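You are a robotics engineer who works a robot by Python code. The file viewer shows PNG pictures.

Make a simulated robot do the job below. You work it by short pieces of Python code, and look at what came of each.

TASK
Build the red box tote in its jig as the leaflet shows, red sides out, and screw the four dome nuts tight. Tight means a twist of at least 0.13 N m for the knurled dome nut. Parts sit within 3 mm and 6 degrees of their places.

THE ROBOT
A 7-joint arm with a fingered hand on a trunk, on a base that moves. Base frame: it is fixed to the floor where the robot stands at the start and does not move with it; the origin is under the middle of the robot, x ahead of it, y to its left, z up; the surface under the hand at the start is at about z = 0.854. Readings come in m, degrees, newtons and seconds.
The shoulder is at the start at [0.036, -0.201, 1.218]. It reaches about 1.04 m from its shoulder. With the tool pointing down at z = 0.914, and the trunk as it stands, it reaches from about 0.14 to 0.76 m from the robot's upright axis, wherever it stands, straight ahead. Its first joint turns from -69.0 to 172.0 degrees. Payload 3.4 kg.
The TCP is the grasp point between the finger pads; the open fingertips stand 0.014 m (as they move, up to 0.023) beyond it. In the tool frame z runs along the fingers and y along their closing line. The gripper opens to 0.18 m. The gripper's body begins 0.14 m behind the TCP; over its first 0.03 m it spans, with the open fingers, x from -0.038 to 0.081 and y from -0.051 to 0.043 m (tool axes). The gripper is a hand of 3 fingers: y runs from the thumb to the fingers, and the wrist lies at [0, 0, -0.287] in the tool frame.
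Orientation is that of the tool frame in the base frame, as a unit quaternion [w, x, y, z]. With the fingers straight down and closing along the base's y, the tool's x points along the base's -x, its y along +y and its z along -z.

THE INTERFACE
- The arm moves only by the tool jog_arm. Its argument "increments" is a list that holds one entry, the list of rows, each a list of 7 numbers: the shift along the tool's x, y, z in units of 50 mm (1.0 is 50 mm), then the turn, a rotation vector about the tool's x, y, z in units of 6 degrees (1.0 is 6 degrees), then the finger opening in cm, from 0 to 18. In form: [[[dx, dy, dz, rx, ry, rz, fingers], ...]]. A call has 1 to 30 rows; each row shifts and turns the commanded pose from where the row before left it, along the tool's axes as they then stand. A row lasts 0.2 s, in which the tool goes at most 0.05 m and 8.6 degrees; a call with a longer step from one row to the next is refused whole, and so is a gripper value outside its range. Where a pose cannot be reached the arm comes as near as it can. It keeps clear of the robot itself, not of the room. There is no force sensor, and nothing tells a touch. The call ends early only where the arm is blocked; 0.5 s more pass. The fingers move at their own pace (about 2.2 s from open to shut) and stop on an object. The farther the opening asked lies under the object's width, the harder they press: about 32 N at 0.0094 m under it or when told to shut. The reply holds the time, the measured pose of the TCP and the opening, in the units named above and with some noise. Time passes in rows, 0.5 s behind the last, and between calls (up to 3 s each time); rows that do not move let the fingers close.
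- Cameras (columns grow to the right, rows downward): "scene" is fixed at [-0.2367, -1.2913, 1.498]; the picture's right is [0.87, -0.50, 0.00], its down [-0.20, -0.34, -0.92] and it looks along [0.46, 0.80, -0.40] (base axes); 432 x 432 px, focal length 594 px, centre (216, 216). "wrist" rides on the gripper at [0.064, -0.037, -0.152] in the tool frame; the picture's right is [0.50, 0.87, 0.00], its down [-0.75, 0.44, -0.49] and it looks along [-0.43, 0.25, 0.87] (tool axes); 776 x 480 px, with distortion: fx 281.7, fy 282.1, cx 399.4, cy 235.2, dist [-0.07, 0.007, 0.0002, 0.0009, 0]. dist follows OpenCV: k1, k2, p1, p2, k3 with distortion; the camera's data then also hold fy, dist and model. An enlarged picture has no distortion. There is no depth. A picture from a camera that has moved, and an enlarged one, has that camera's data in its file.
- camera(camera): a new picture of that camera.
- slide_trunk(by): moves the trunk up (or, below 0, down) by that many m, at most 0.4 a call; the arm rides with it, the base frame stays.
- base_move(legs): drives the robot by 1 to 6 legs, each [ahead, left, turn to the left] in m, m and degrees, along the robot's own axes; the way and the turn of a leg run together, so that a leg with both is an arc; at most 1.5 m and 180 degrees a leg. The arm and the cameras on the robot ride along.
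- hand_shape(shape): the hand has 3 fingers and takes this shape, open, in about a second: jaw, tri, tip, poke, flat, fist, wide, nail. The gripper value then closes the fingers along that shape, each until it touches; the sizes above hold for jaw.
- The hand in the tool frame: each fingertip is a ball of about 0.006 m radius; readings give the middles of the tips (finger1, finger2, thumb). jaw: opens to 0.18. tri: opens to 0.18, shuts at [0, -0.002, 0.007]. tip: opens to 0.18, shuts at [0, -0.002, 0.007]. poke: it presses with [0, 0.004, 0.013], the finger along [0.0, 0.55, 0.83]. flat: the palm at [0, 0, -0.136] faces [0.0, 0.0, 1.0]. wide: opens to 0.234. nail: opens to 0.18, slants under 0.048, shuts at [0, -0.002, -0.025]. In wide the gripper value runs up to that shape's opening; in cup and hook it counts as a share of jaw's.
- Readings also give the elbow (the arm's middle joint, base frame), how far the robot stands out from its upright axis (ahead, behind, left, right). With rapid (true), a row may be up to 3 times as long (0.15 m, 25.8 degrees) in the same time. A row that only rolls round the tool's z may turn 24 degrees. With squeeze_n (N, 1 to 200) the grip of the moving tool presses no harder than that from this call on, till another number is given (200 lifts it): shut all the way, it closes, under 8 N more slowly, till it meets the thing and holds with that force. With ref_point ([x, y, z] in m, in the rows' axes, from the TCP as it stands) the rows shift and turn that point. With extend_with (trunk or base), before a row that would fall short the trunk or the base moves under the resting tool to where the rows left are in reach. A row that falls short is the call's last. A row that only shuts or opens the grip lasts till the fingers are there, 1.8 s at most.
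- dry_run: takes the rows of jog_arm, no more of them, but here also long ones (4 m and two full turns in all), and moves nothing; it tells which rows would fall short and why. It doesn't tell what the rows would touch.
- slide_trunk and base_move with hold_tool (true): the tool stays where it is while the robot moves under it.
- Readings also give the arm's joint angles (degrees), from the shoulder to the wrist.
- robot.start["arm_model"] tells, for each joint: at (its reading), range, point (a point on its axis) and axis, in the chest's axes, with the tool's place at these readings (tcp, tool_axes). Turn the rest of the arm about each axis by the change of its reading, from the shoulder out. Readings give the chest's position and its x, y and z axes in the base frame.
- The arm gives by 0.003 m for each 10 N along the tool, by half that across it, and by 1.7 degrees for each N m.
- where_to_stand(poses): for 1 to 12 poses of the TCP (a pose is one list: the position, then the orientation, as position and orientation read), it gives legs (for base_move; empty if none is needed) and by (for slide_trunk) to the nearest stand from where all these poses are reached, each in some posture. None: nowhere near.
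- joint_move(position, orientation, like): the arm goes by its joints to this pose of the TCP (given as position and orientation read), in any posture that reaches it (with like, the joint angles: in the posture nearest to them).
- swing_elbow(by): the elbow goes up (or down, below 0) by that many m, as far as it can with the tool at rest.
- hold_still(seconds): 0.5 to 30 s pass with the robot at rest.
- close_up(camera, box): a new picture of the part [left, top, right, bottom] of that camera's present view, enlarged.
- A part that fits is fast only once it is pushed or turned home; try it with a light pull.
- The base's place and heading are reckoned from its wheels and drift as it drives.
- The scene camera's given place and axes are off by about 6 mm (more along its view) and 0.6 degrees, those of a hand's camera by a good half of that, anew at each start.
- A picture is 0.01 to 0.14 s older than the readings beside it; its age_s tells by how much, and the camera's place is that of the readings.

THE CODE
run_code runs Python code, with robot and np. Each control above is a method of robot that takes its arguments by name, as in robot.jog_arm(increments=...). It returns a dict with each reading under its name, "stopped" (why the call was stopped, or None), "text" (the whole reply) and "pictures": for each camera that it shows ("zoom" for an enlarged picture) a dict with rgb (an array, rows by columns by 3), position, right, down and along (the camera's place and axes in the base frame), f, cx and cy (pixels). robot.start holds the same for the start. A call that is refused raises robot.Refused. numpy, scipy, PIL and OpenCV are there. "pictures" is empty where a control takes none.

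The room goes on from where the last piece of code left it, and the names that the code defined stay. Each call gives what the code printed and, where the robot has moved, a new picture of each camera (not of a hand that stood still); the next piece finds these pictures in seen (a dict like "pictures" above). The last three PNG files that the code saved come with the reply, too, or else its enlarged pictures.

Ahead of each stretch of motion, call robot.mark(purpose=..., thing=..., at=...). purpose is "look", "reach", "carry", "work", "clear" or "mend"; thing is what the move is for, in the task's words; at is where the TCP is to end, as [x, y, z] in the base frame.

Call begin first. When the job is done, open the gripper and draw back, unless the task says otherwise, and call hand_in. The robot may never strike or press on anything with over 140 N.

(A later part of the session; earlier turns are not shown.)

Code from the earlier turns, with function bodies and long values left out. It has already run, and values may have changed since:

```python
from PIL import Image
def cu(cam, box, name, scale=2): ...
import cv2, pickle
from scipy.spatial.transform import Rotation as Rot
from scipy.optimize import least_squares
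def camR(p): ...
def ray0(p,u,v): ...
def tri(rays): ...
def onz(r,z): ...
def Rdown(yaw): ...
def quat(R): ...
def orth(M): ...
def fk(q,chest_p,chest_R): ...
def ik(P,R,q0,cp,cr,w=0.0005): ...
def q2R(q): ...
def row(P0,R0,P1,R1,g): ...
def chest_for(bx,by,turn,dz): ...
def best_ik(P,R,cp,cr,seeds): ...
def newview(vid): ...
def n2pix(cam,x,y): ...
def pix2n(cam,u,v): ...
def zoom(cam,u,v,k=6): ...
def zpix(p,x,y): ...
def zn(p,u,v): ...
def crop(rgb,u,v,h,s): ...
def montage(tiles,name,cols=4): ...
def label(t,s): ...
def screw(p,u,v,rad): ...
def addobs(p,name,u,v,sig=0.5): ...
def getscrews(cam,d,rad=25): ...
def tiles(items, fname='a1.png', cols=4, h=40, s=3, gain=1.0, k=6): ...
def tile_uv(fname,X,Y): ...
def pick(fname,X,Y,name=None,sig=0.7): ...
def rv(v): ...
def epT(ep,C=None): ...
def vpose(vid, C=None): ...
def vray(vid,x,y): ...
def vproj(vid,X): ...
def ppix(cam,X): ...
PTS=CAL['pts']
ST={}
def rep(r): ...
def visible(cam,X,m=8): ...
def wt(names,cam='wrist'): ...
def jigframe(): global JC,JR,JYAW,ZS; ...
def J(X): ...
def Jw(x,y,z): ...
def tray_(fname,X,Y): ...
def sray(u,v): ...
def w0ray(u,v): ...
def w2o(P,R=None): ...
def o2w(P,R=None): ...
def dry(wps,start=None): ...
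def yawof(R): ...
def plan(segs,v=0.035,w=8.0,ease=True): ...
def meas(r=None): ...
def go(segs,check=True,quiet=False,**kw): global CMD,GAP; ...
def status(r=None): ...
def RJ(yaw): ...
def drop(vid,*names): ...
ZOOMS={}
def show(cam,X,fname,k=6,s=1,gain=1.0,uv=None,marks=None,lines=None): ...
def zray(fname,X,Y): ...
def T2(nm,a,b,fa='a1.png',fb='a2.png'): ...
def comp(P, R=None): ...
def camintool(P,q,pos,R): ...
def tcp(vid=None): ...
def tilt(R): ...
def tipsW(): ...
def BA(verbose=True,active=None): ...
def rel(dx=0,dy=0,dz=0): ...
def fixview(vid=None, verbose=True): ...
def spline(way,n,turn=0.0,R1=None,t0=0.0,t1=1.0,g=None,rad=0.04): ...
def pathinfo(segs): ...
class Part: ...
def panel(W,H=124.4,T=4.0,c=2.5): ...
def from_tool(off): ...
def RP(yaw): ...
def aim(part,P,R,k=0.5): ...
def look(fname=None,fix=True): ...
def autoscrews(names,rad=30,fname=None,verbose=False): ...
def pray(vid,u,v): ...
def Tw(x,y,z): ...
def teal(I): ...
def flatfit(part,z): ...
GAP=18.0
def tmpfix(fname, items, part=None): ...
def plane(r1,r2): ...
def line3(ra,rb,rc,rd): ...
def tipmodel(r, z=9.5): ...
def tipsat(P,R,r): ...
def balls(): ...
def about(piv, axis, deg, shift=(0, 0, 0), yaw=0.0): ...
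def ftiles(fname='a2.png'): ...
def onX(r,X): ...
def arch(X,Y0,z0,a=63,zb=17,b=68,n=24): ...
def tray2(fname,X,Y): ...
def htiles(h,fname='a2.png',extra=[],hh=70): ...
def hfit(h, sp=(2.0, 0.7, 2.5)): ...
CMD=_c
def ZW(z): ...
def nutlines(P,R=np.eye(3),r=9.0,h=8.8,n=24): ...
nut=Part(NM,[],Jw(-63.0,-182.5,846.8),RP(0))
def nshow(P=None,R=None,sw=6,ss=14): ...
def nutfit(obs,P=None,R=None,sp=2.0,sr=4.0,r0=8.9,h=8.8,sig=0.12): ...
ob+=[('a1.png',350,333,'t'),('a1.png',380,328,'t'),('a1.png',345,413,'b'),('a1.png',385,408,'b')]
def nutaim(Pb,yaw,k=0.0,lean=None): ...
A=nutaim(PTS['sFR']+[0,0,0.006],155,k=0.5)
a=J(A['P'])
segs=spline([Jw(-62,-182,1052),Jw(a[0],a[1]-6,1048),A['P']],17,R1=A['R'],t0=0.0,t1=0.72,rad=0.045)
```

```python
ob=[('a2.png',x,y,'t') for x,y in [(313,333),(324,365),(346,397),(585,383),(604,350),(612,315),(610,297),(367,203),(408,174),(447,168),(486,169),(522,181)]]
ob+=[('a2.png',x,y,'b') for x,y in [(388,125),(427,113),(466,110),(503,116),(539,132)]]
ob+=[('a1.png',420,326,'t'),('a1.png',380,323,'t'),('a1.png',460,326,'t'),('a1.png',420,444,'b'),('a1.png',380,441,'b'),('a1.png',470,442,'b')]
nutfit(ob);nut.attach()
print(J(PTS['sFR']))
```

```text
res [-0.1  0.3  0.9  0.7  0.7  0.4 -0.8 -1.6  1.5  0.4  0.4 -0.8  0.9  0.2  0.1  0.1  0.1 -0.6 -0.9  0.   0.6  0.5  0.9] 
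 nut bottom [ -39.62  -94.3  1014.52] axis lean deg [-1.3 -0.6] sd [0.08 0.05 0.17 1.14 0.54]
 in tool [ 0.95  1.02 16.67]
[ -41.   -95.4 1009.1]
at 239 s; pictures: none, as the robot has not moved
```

```python
r=go([dict(P=rel(-1.5,-1.2,-2),n=2,ease=False),dict(P=rel(-1.5,-1.2,-8.4),n=3,ease=False)])
look();nut.follow();print(J(nut.P).round(2))
nshow(ss=18)
```

```text
t 240.7 jig [ -43.3  -95.7 1023.8] yaw 155.34 err mm [ 0.3 -0.1 -0.9] err deg [ 0.14 -0.14  0.39] gap 0.0144 q [93.6, 19.1, -101.5, 117.5, -92.5, 79.5, 40.3] 
   tips [[11.4, 6.7, 6.9], [-9.8, 6.0, 6.2], [0.3, -12.1, 6.1]] base [-0.0011, -0.1424, -0.3] chest [0.0059, -0.1455, 1.3638]
w72 corr [ 0.81 -0.18  0.14 -0.01 -0.03 -0.01] {'tFR': [-0.0, 0.0], 'jBR': [0.0, -0.1]} 
  tcp [ -41.6  -94.1 1022.5] yaw 155.24 tilt [ 0.42 -0.  ] | cmd [ -43.5  -95.6 1024.7] 154.95 [ 0.11 -0.06]
[ -41.05  -95.46 1005.83]
at 241 s; pictures: scene, wrist, a2.png, a1.png
```

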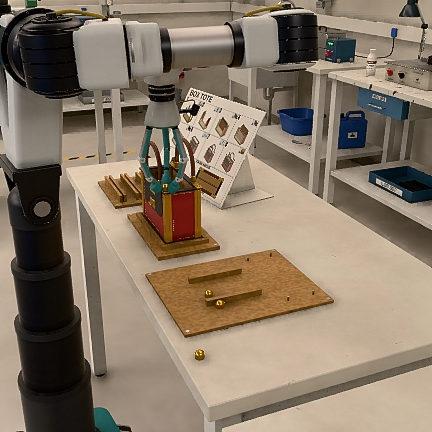

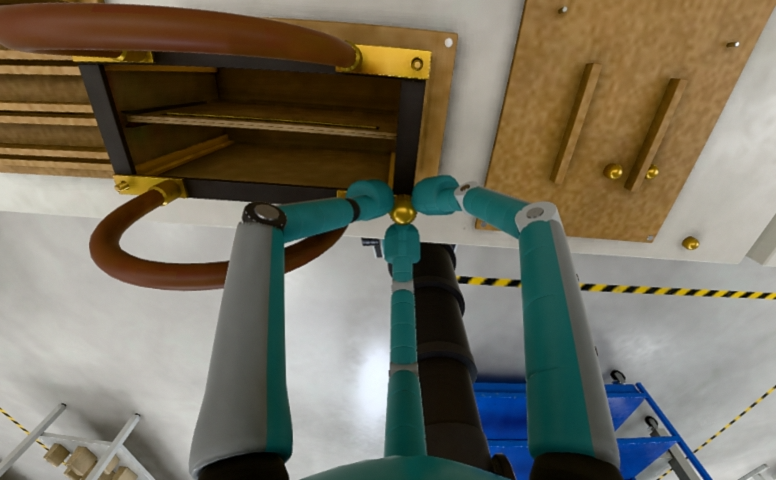

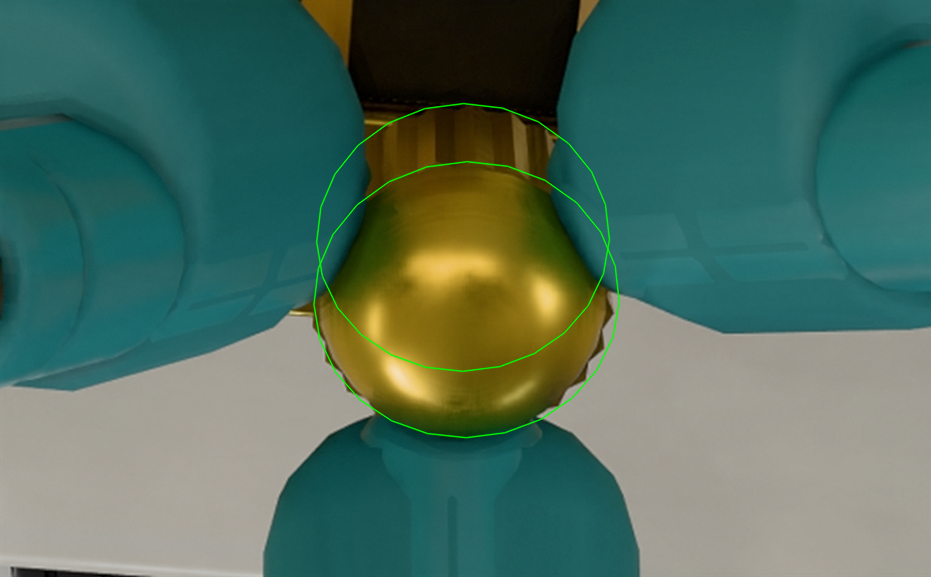

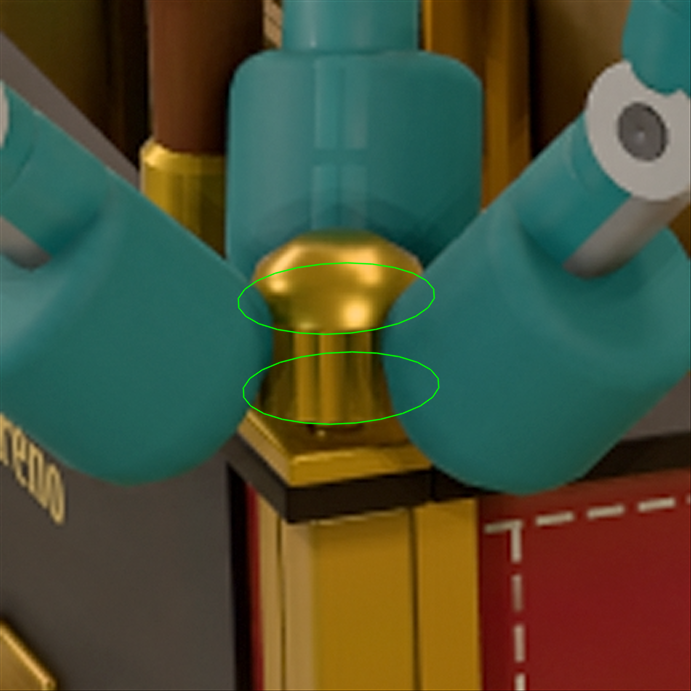

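```python
r=go([dict(P=rel(0,0,-3.0),n=2,ease=False)])
look();nut.follow();print(J(nut.P).round(2))
nshow(ss=18)
```

```text
t 241.3 jig [ -43.5  -93.4 1023.6] yaw 155.34 err mm [0.1 2.2 1.9] err deg [ 0.14 -0.14  0.39] gap 0.0142 q [93.5, 19.1, -101.6, 117.6, -92.6, 79.5, 40.4] 
   tips [[11.4, 6.7, 6.9], [-9.8, 6.0, 6.2], [0.3, -12.1, 6.1]] base [-0.0011, -0.1424, -0.3] chest [0.0057, -0.1455, 1.3639]
w73 corr [ 0.63  0.04  0.28 -0.01 -0.02 -0.01] {'tFR': [-0.0, 0.1], 'jBR': [0.0, -0.1]} 
  tcp [ -42.   -94.2 1021.5] yaw 155.27 tilt [0.44 0.02] | cmd [ -43.5  -95.6 1021.7] 154.95 [ 0.11 -0.06]
[ -41.46  -95.5  1004.84]
at 241 s; pictures: scene, wrist, a2.png, a1.png
```

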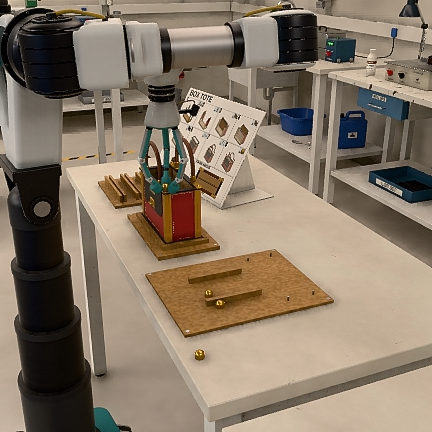

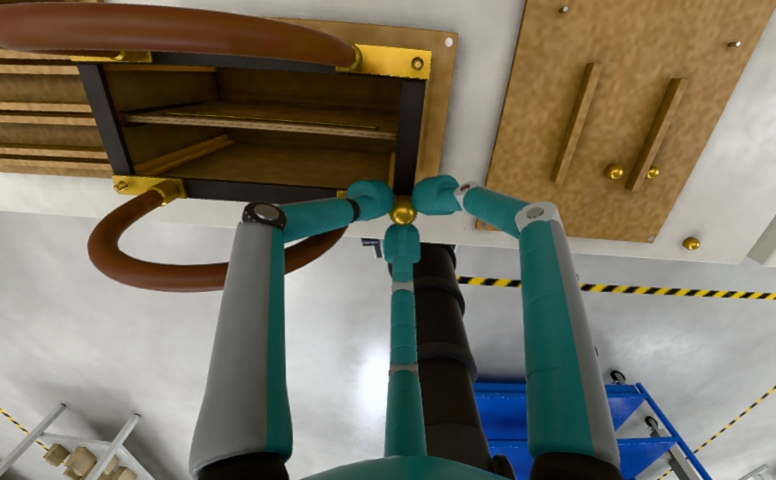

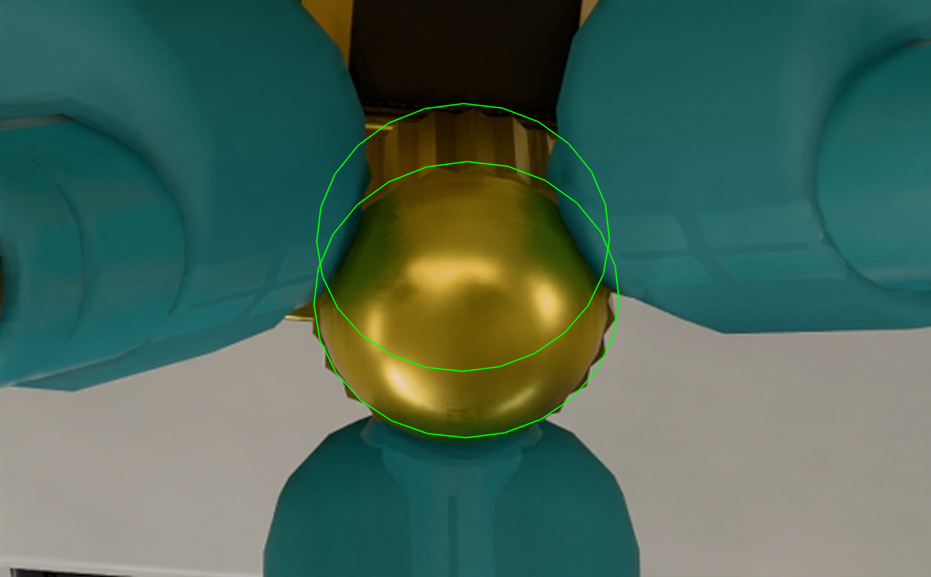

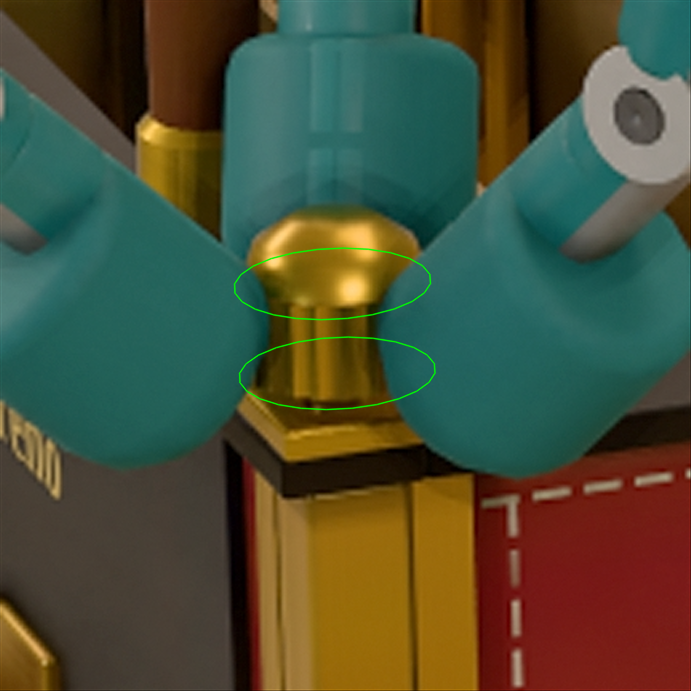

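```python
def roll(deg,n,g=None,dz=0.0):
    """rows that roll the commanded pose about the tool's z (positive = clockwise from above)"""
    return [[0,0,dz/50/n,0,0,deg/6/n,GAP if g is None else g] for _ in range(n)]
def run(rows,quiet=False,**kw):
    global CMD,GAP
    for i in range(0,len(rows),30):
        part=rows[i:i+30];r=robot.jog_arm(increments=[part],**kw);ST['last']=r
        if r['stopped']: print('STOPPED',r['text']);CMD=[np.array(r['position']),q2R(r['orientation'])];GAP=part[-1][6];return r
        Pb,Rb=CMD
        for x in part: Pb=Pb+Rb@np.array(x[:3])*0.05;Rb=Rb@rv(np.radians(np.array(x[3:6])*6))
        CMD=[Pb,Rb];GAP=part[-1][6]
    if not quiet: status(r)
    return r
def sidez(stud,fname='a1.png',z=None,k=18):
    S=PTS[stud];o=vpose('S')[0];d=(o-S);d[2]=0;d/=np.linalg.norm(d);t=np.cross([0,0,1.],d)
    L=[(S+d*0.009+t*0.0095+[0,0,dz/1000],S+d*0.009+t*(0.013 if dz%5==0 else 0.011)+[0,0,dz/1000]) for dz in range(-10,11)]
    return show('scene',S,fname,k=k,s=2,gain=1.3,lines=L)
def rimz(stud,fname,X,Y,r0=8.9):
    o,d=zray(fname,X,Y);S=PTS[stud];a=(o-S)[:2];b=d[:2];A_=b@b;B_=2*a@b;C_=a@a-(r0/1000)**2
    t=(-B_-np.sqrt(B_*B_-4*A_*C_))/(2*A_);return J(o+d*t)[2]
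sidez('sFR','a3.png')
robot.mark(purpose='work',thing='dome nut',at=w2o(Jw(-41,-95.4,1017)).tolist())
r=run(roll(71.4,3)+roll(0,1))
look();nut.follow();print(J(nut.P).round(2))
sidez('sFR','a1.png')
show('wrist',nut.P+[0,0,0.007],'a2.png',k=9,s=1.2,gain=1.2)
```

```text
t 242.6 jig [ -43.1  -93.6 1023.3] yaw 83.83 err mm [0.4 2.  1.6] err deg [-0.02 -0.14  0.28] gap 0.0143 q [91.6, 19.4, -100.1, 117.3, -93.6, 81.1, 111.5] 
   tips [[11.6, 6.1, 6.5], [-10.7, 7.2, 6.1], [0.3, -12.1, 6.1]] base [-0.0011, -0.1424, -0.3] chest [0.0053, -0.1447, 1.3655]
jFR area ratio 0.8 dropped; rFL area ratio 0.13 dropped; w74 corr [ 0.94 -0.46  0.72  0.03 -0.05  0.08] {'tFL': [-0.3, 0.2], 'jBR': [-0.2, -0.4], 'rFR': [0.6, 0.4]} 
  tcp [ -42.   -94.7 1021.4] yaw 83.86 tilt [ 0.37 -0.04] | cmd [ -43.5  -95.6 1021.7] 83.55 [ 0.11 -0.06]
[ -43.    -95.52 1004.7 ]
at 243 s; pictures: scene, wrist, a3.png, a1.png, a2.png
```

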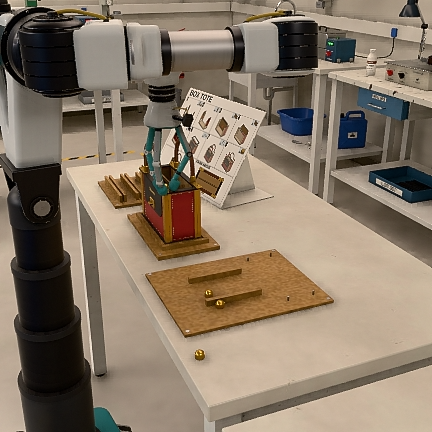

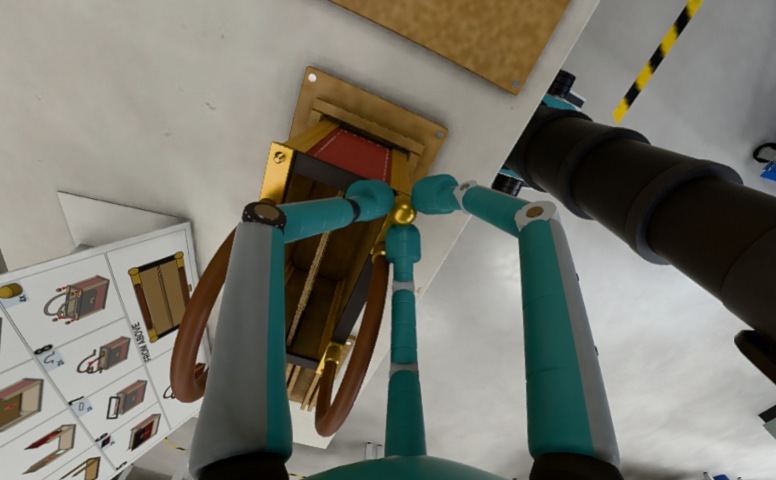

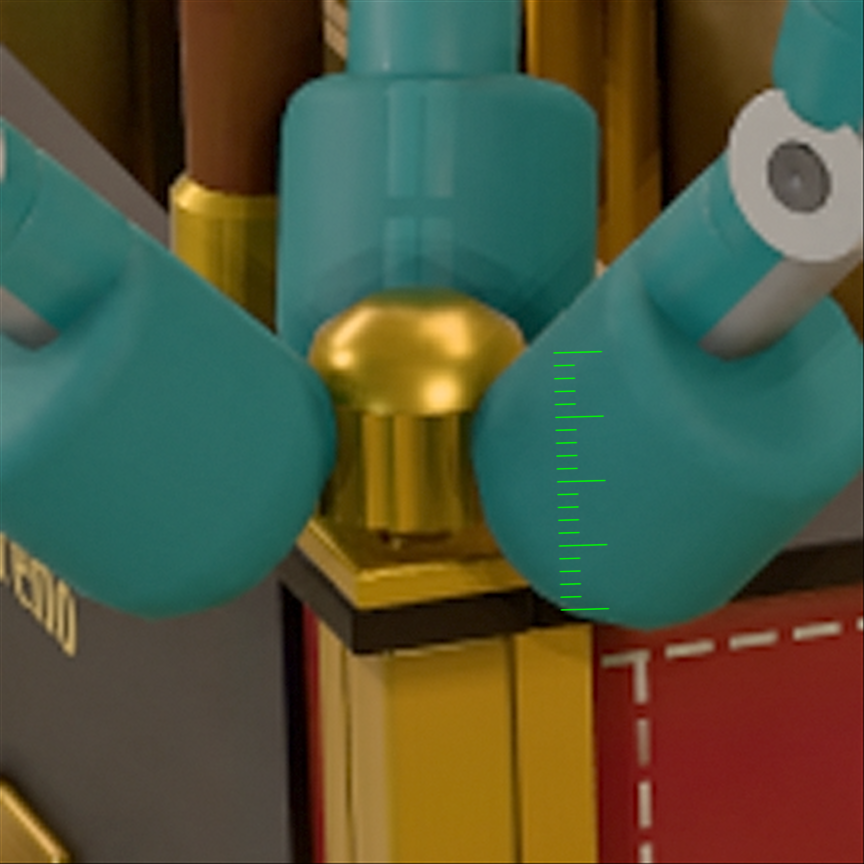

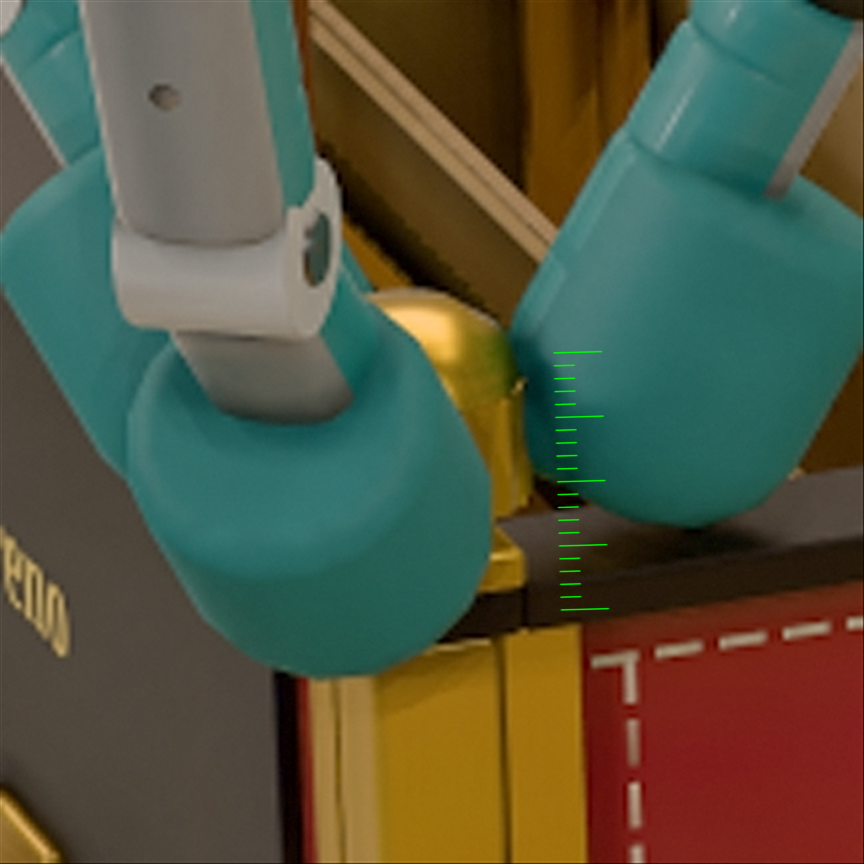

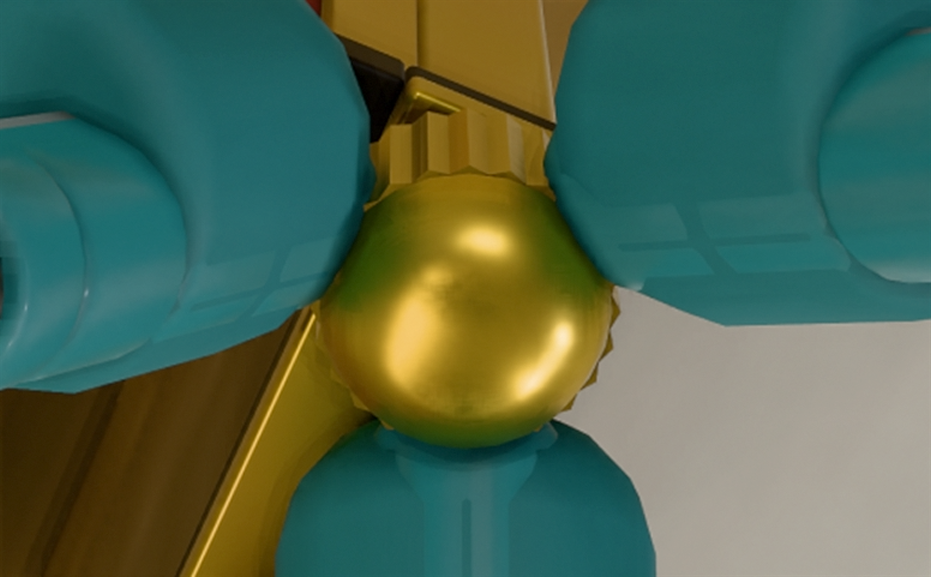

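```python
def shiftrow(d,g=None,R=None):
    R=o2w(*CMD)[1] if R is None else R
    return [list((JR@np.array(d,float))@R/50)+[0,0,0,GAP if g is None else g]]
ST_A=71.4;GO=2.5
def back(): return [[0,0,0,0,0,0,GO]]+roll(-ST_A,3,GO)
def fwd(dz=0.0): return [[0,0,0,0,0,0,0.0]]+roll(ST_A,3,0.0)
Rs=o2w(*CMD)[1]@rv([0,0,np.radians(-ST_A)])
rows=back()+shiftrow((0.7,0.0,-0.6),GO,Rs)+fwd()+back()+roll(0,1,GO)+fwd()+back()
t0=ST['last']['clock']
r=run(rows)
look()
sidez('sFR','a1.png')
show('wrist',PTS['sFR']+[0,0,0.003],'a2.png',k=9,s=1.2,gain=1.2)
print(len(rows),r['clock']-t0)
```

```text
t 253.3 jig [ -43.1  -95.2 1019.6] yaw 155.12 err mm [-0.3  0.4 -1.5] err deg [ 0.16 -0.03  0.17] gap 0.0241 q [92.6, 19.2, -101.5, 117.3, -93.2, 79.6, 40.2] 
   tips [[16.1, 10.2, 8.0], [-15.3, 9.2, 6.8], [-0.3, -19.6, 7.7]] base [-0.0011, -0.1424, -0.3] chest [0.0058, -0.1449, 1.3658]
w75 corr [ 0.26  0.21 -0.28 -0.03 -0.01 -0.  ] {'tFL': [-0.2, -0.4], 'tFR': [0.2, 0.2], 'jBR': [0.0, 0.1]} 
  tcp [ -40.9  -94.5 1019.2] yaw 155.1 tilt [0.24 0.11] | cmd [ -42.8  -95.6 1021.1] 154.95 [ 0.11 -0.06]
22 10.700000000000017
at 253 s; pictures: scene, wrist, a1.png, a2.png
```

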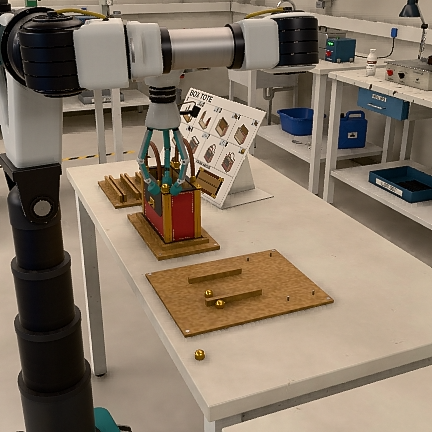

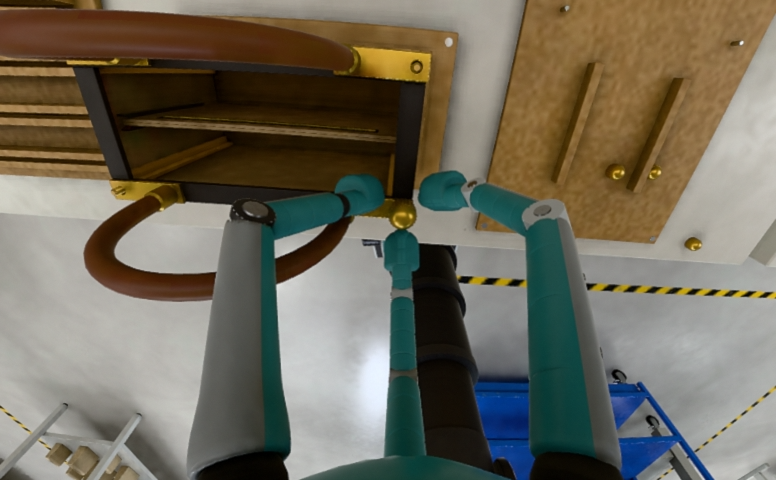

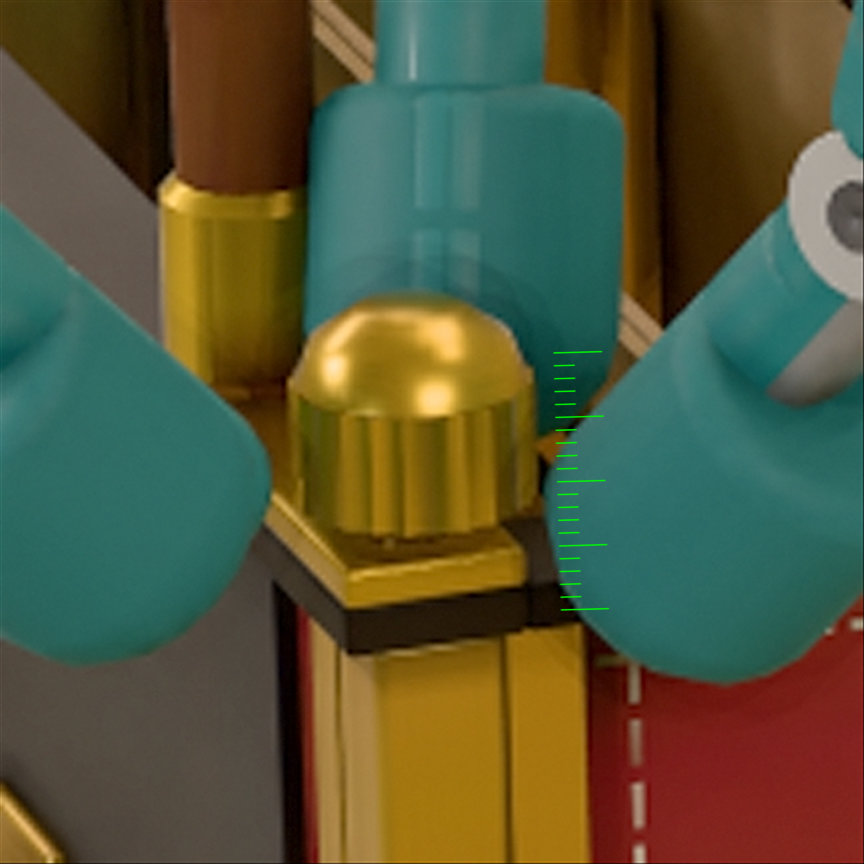

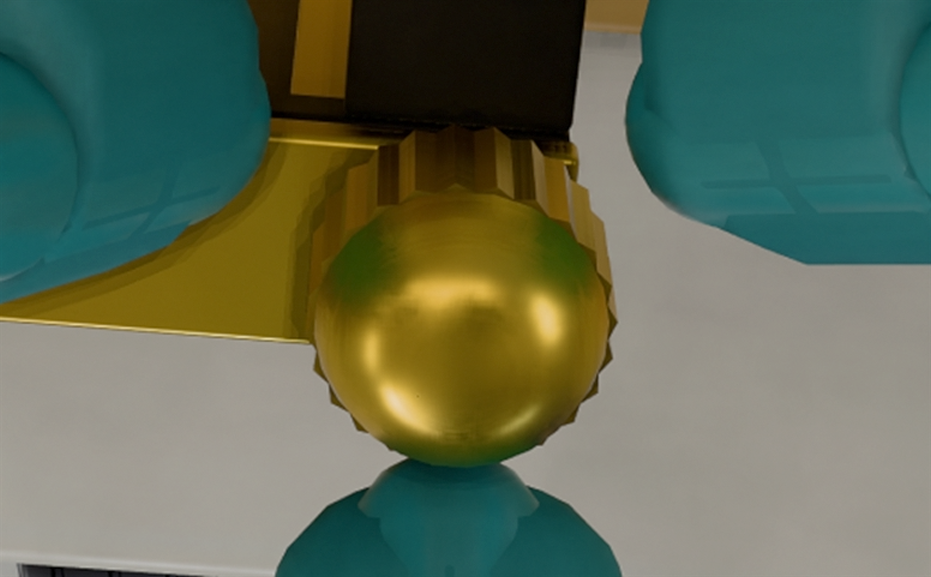

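```python
EPS=0.3
def cyc(gc=1.2,go_=2.5,wc=2,wo=2,A=71.4):
    # grip, turn, open, turn back; the grip rows creep a hair so that they do not wait
    return roll(EPS*wc,wc,gc)+roll(A-EPS*(wc+wo),3,gc)+roll(EPS*wo,wo,go_)+roll(-A,3,go_)
def nutheight(stud,fname='a1.png'):
    sidez(stud,fname);im=np.array(Image.open(fname)).astype(float)
    return im
t0=ST['last']['clock']
r=run(cyc()*6)
look()
sidez('sFR','a1.png')
show('wrist',PTS['sFR']+[0,0,0.003],'a2.png',k=9,s=1.2,gain=1.2)
print(r['clock']-t0)
```

```text
t 266.6 jig [ -43.3  -93.9 1021.4] yaw 155.12 err mm [-0.5  1.7  0.3] err deg [ 0.16 -0.03  0.17] gap 0.0238 q [92.6, 19.2, -101.9, 117.3, -93.4, 79.1, 40.2] 
   tips [[15.8, 8.2, 6.8], [-16.6, 10.0, 6.5], [-0.3, -17.0, 6.8]] base [-0.0011, -0.1424, -0.3] chest [0.005, -0.1454, 1.3688]
w76 corr [ 2.3   0.29  0.22  0.02 -0.07  0.03] {'tFL': [0.0, 0.1], 'tFR': [-0.0, -0.1], 'jBR': [-0.1, -0.2]} 
  tcp [ -41.7  -94.8 1019.4] yaw 155.16 tilt [0.26 0.15] | cmd [ -42.8  -95.6 1021.1] 154.95 [ 0.11 -0.06]
13.300000000000011
at 267 s; pictures: scene, wrist, a1.png, a2.png
```

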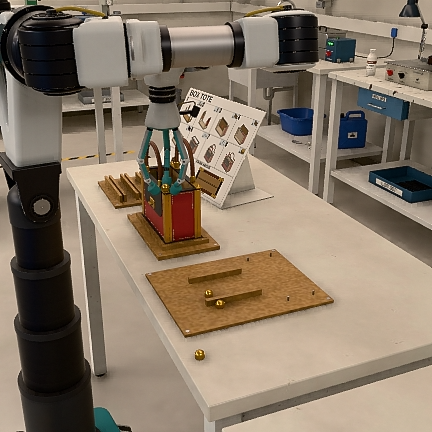

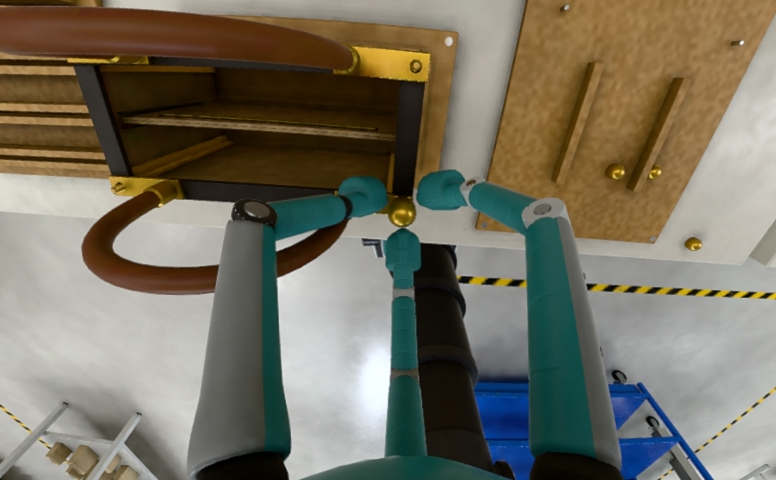

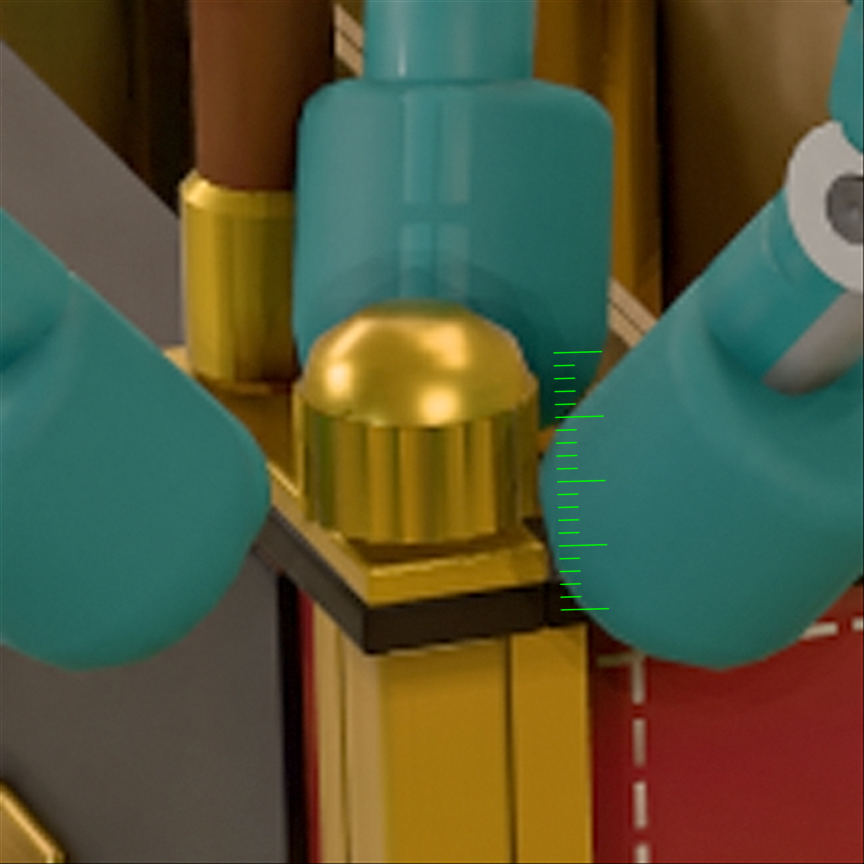

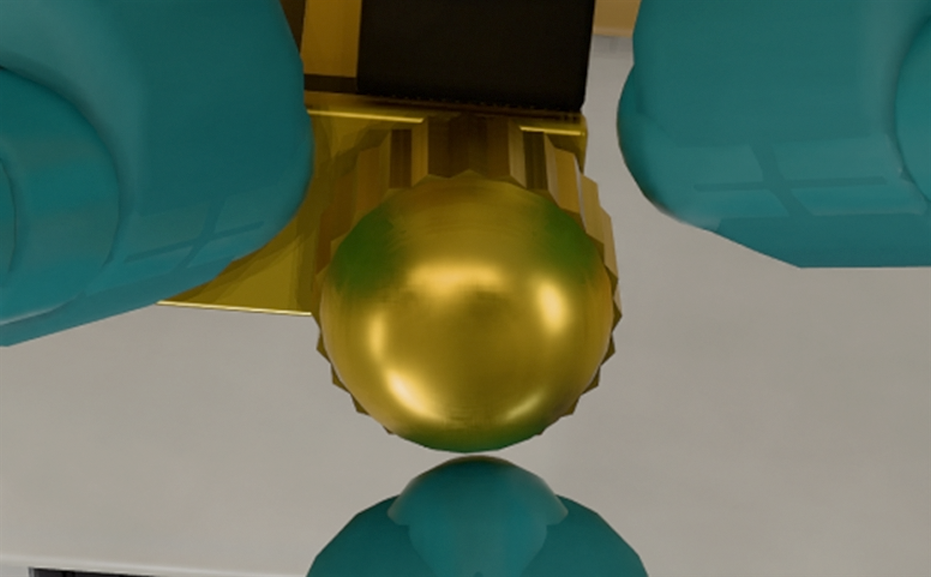

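```python
def snap(stud,n=3):
    ims=[]
    for i in range(n):
        p=show('scene',PTS[stud],'tmp_.jpg',k=18,s=2,gain=1.3);ims.append(cv2.resize(p['rgb'],None,fx=2,fy=2,interpolation=cv2.INTER_CUBIC).astype(np.float32))
    return np.mean(ims,axis=0)
def shift(im0,im1,box,m=60):
    x0,y0,x1,y1=box;T=im0[y0:y1,x0:x1];X0,Y0=max(0,x0-m),max(0,y0-m);S=im1[Y0:y1+m,X0:x1+m]
    c=cv2.matchTemplate(S,T,cv2.TM_CCOEFF_NORMED);j,i=np.unravel_index(c.argmax(),c.shape)
    def sub(a,b,c_): return 0.5*(a-c_)/(a-2*b+c_)
    dx=sub(*c[j,i-1:i+2]) if 0<i<c.shape[1]-1 else 0;dy=sub(*c[j-1:j+2,i]) if 0<j<c.shape[0]-1 else 0
    return np.array([X0+i+dx-x0,Y0+j+dy-y0]),float(c.max())
im0=snap('sFR')
t0=ST['last']['clock']
r=run(cyc(gc=0.0,go_=2.4,wc=3,wo=3)*5)
look()
im1=snap('sFR')
print('dome',shift(im0,im1,(325,335,500,420)),'post',shift(im0,im1,(560,640,760,800)),r['clock']-t0)
sidez('sFR','a1.png')
show('wrist',PTS['sFR']+[0,0,0.003],'a2.png',k=9,s=1.2,gain=1.2)
```

```text
t 279.9 jig [ -43.8  -94.9 1020.2] yaw 155.23 err mm [-1.   0.7 -0.9] err deg [ 0.27 -0.04  0.28] gap 0.0228 q [91.8, 19.2, -101.4, 117.1, -93.8, 79.7, 40.1] 
   tips [[14.8, 8.1, 6.8], [-16.5, 8.7, 7.0], [-0.2, -17.0, 6.8]] base [-0.0011, -0.1424, -0.3] chest [0.0055, -0.1443, 1.3703]
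w77 corr [ 1.21  0.93  0.3   0.   -0.04 -0.1 ] {'tFL': [-0.4, -0.2], 'tFR': [0.1, 0.3], 'jBR': [0.2, -0.2]} 
  tcp [ -41.4  -94.2 1019.8] yaw 155.11 tilt [0.18 0.16] | cmd [ -42.8  -95.6 1021.1] 154.95 [ 0.11 -0.06]
dome (array([0.2703, 6.4189]), 0.9914290904998779) post (array([-0.1156, -1.4839]), 0.9868784546852112) 13.299999999999955
at 280 s; pictures: scene, wrist, a1.png, a2.png
```

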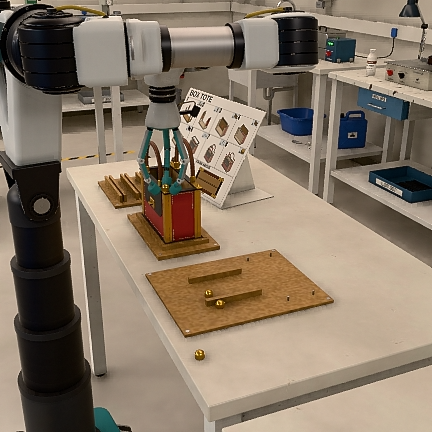

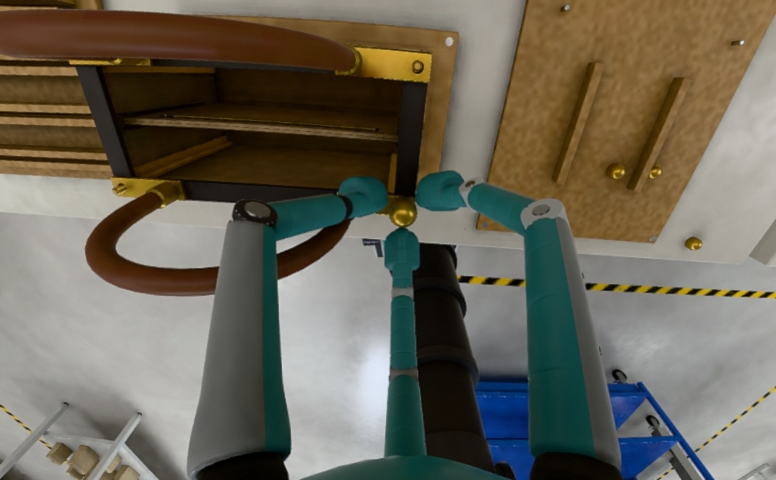

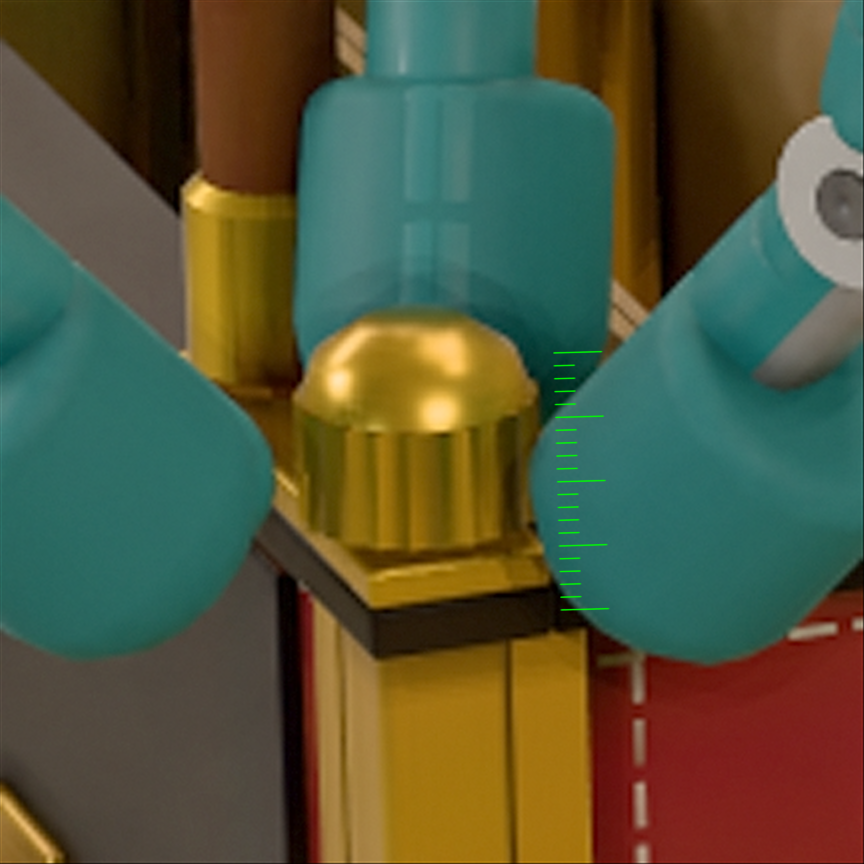

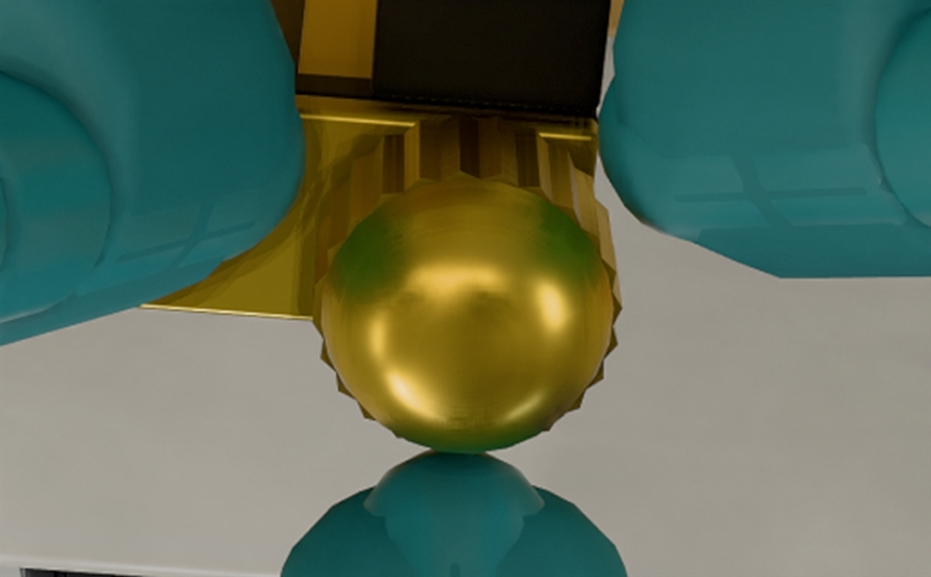

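```python
im0=im1
t0=ST['last']['clock']
c=cyc(gc=0.0,go_=2.4,wc=3,wo=3,A=70)
rows=c*10
first=shiftrow((0,0,-1.1),0.0)[0];first[5]=rows[0][5];rows[0]=first
r=run(rows)
look()
im1=snap('sFR')
print('dome',shift(im0,im1,(325,340,500,425)),'post',shift(im0,im1,(560,640,760,800)),r['clock']-t0)
sidez('sFR','a1.png')
show('wrist',PTS['sFR']+[0,0,0.003],'a2.png',k=9,s=1.2,gain=1.2)
```

```text
t 306.6 jig [ -42.5  -94.4 1018.7] yaw 155.12 err mm [ 0.3  1.2 -1.3] err deg [ 0.14 -0.14  0.17] gap 0.0255 q [92.6, 19.2, -101.8, 117.2, -93.4, 79.2, 40.2] 
   tips [[15.9, 9.1, 6.8], [-15.1, 9.3, 7.1], [-0.5, -18.2, 7.4]] base [-0.0012, -0.1424, -0.3] chest [0.0051, -0.1448, 1.3671]
w78 corr [-0.09  1.36  1.31  0.09  0.01 -0.09] {'tFL': [-0.1, 0.8], 'tFR': [-0.2, -0.2], 'jBR': [0.1, -0.4]} 
  tcp [ -40.8  -94.2 1018.3] yaw 155.08 tilt [0.18 0.14] | cmd [ -42.8  -95.6 1020. ] 154.95 [ 0.11 -0.06]
dome (array([-7.2369, 14.1086]), 0.9953827261924744) post (array([-6.2384,  5.9918]), 0.9564604163169861) 26.700000000000045
at 307 s; pictures: scene, wrist, a1.png, a2.png
```

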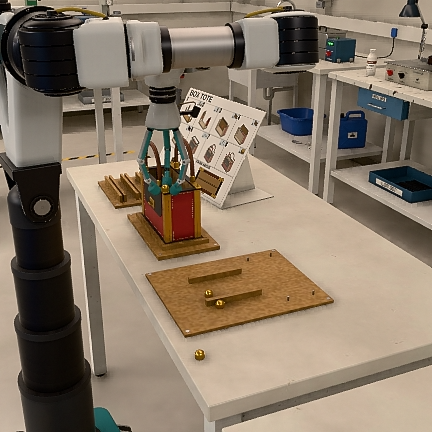

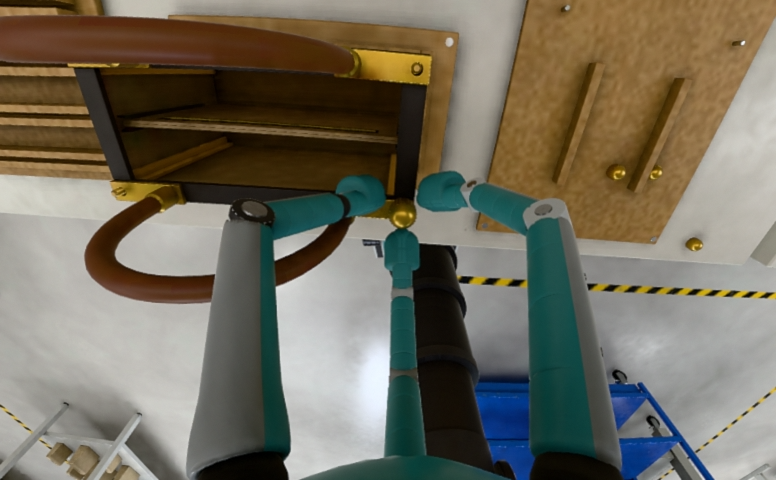

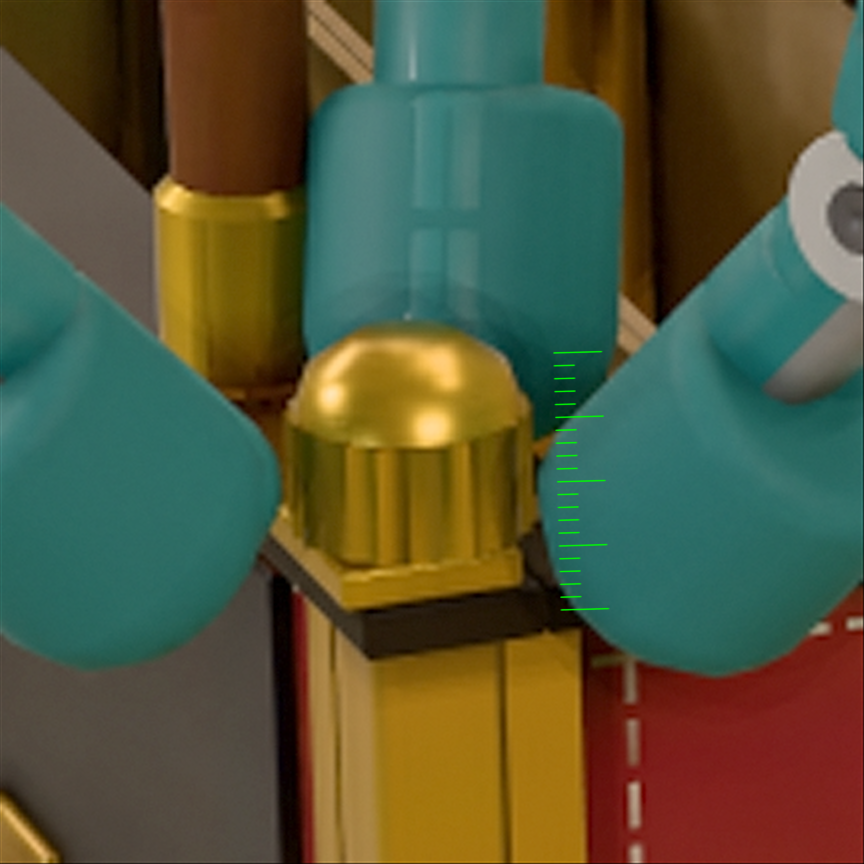

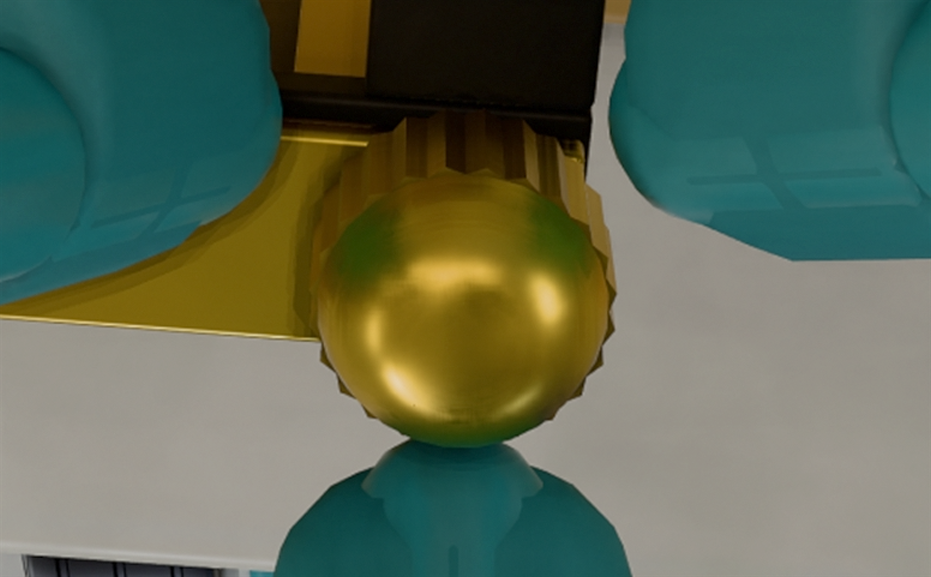

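```python
im0=im1
t0=ST['last']['clock']
c=cyc(gc=0.0,go_=2.4,wc=4,wo=4,A=66)
rows=roll(2.0,1,2.4)+c*3
r=run(rows)
look()
im1=snap('sFR')
print('dome',shift(im0,im1,(320,350,495,440),30),'stitch',shift(im0,im1,(610,700,660,830),20),r['clock']-t0)
sidez('sFR','a1.png')
show('wrist',PTS['sFR']+[0,0,0.003],'a2.png',k=9,s=1.2,gain=1.2)
```

```text
t 316.4 jig [ -41.5  -95.1 1019.9] yaw 153.2 err mm [ 1.3  0.5 -0.1] err deg [-0.13 -0.33  0.25] gap 0.0243 q [92.8, 18.9, -102.3, 117.1, -93.5, 79.0, 42.2] 
   tips [[15.4, 8.9, 7.2], [-13.9, 9.4, 5.5], [-0.5, -17.5, 7.7]] base [-0.0011, -0.1424, -0.3] chest [0.0058, -0.145, 1.3687]
w79 corr [ 0.45 -0.37  0.34 -0.03 -0.01 -0.02] {'tFL': [-0.1, -0.0], 'tFR': [0.0, 0.1], 'jBR': [0.1, -0.1]} 
  tcp [ -40.5  -94.4 1018.2] yaw 153.21 tilt [ 0.45 -0.13] | cmd [ -42.8  -95.6 1020. ] 152.95 [ 0.11 -0.06]
dome (array([7.6453, 1.6104]), 0.993607223033905) stitch (array([ 5.9121, -0.1897]), 0.9931249618530273) 9.799999999999955
at 316 s; pictures: scene, wrist, a1.png, a2.png
```

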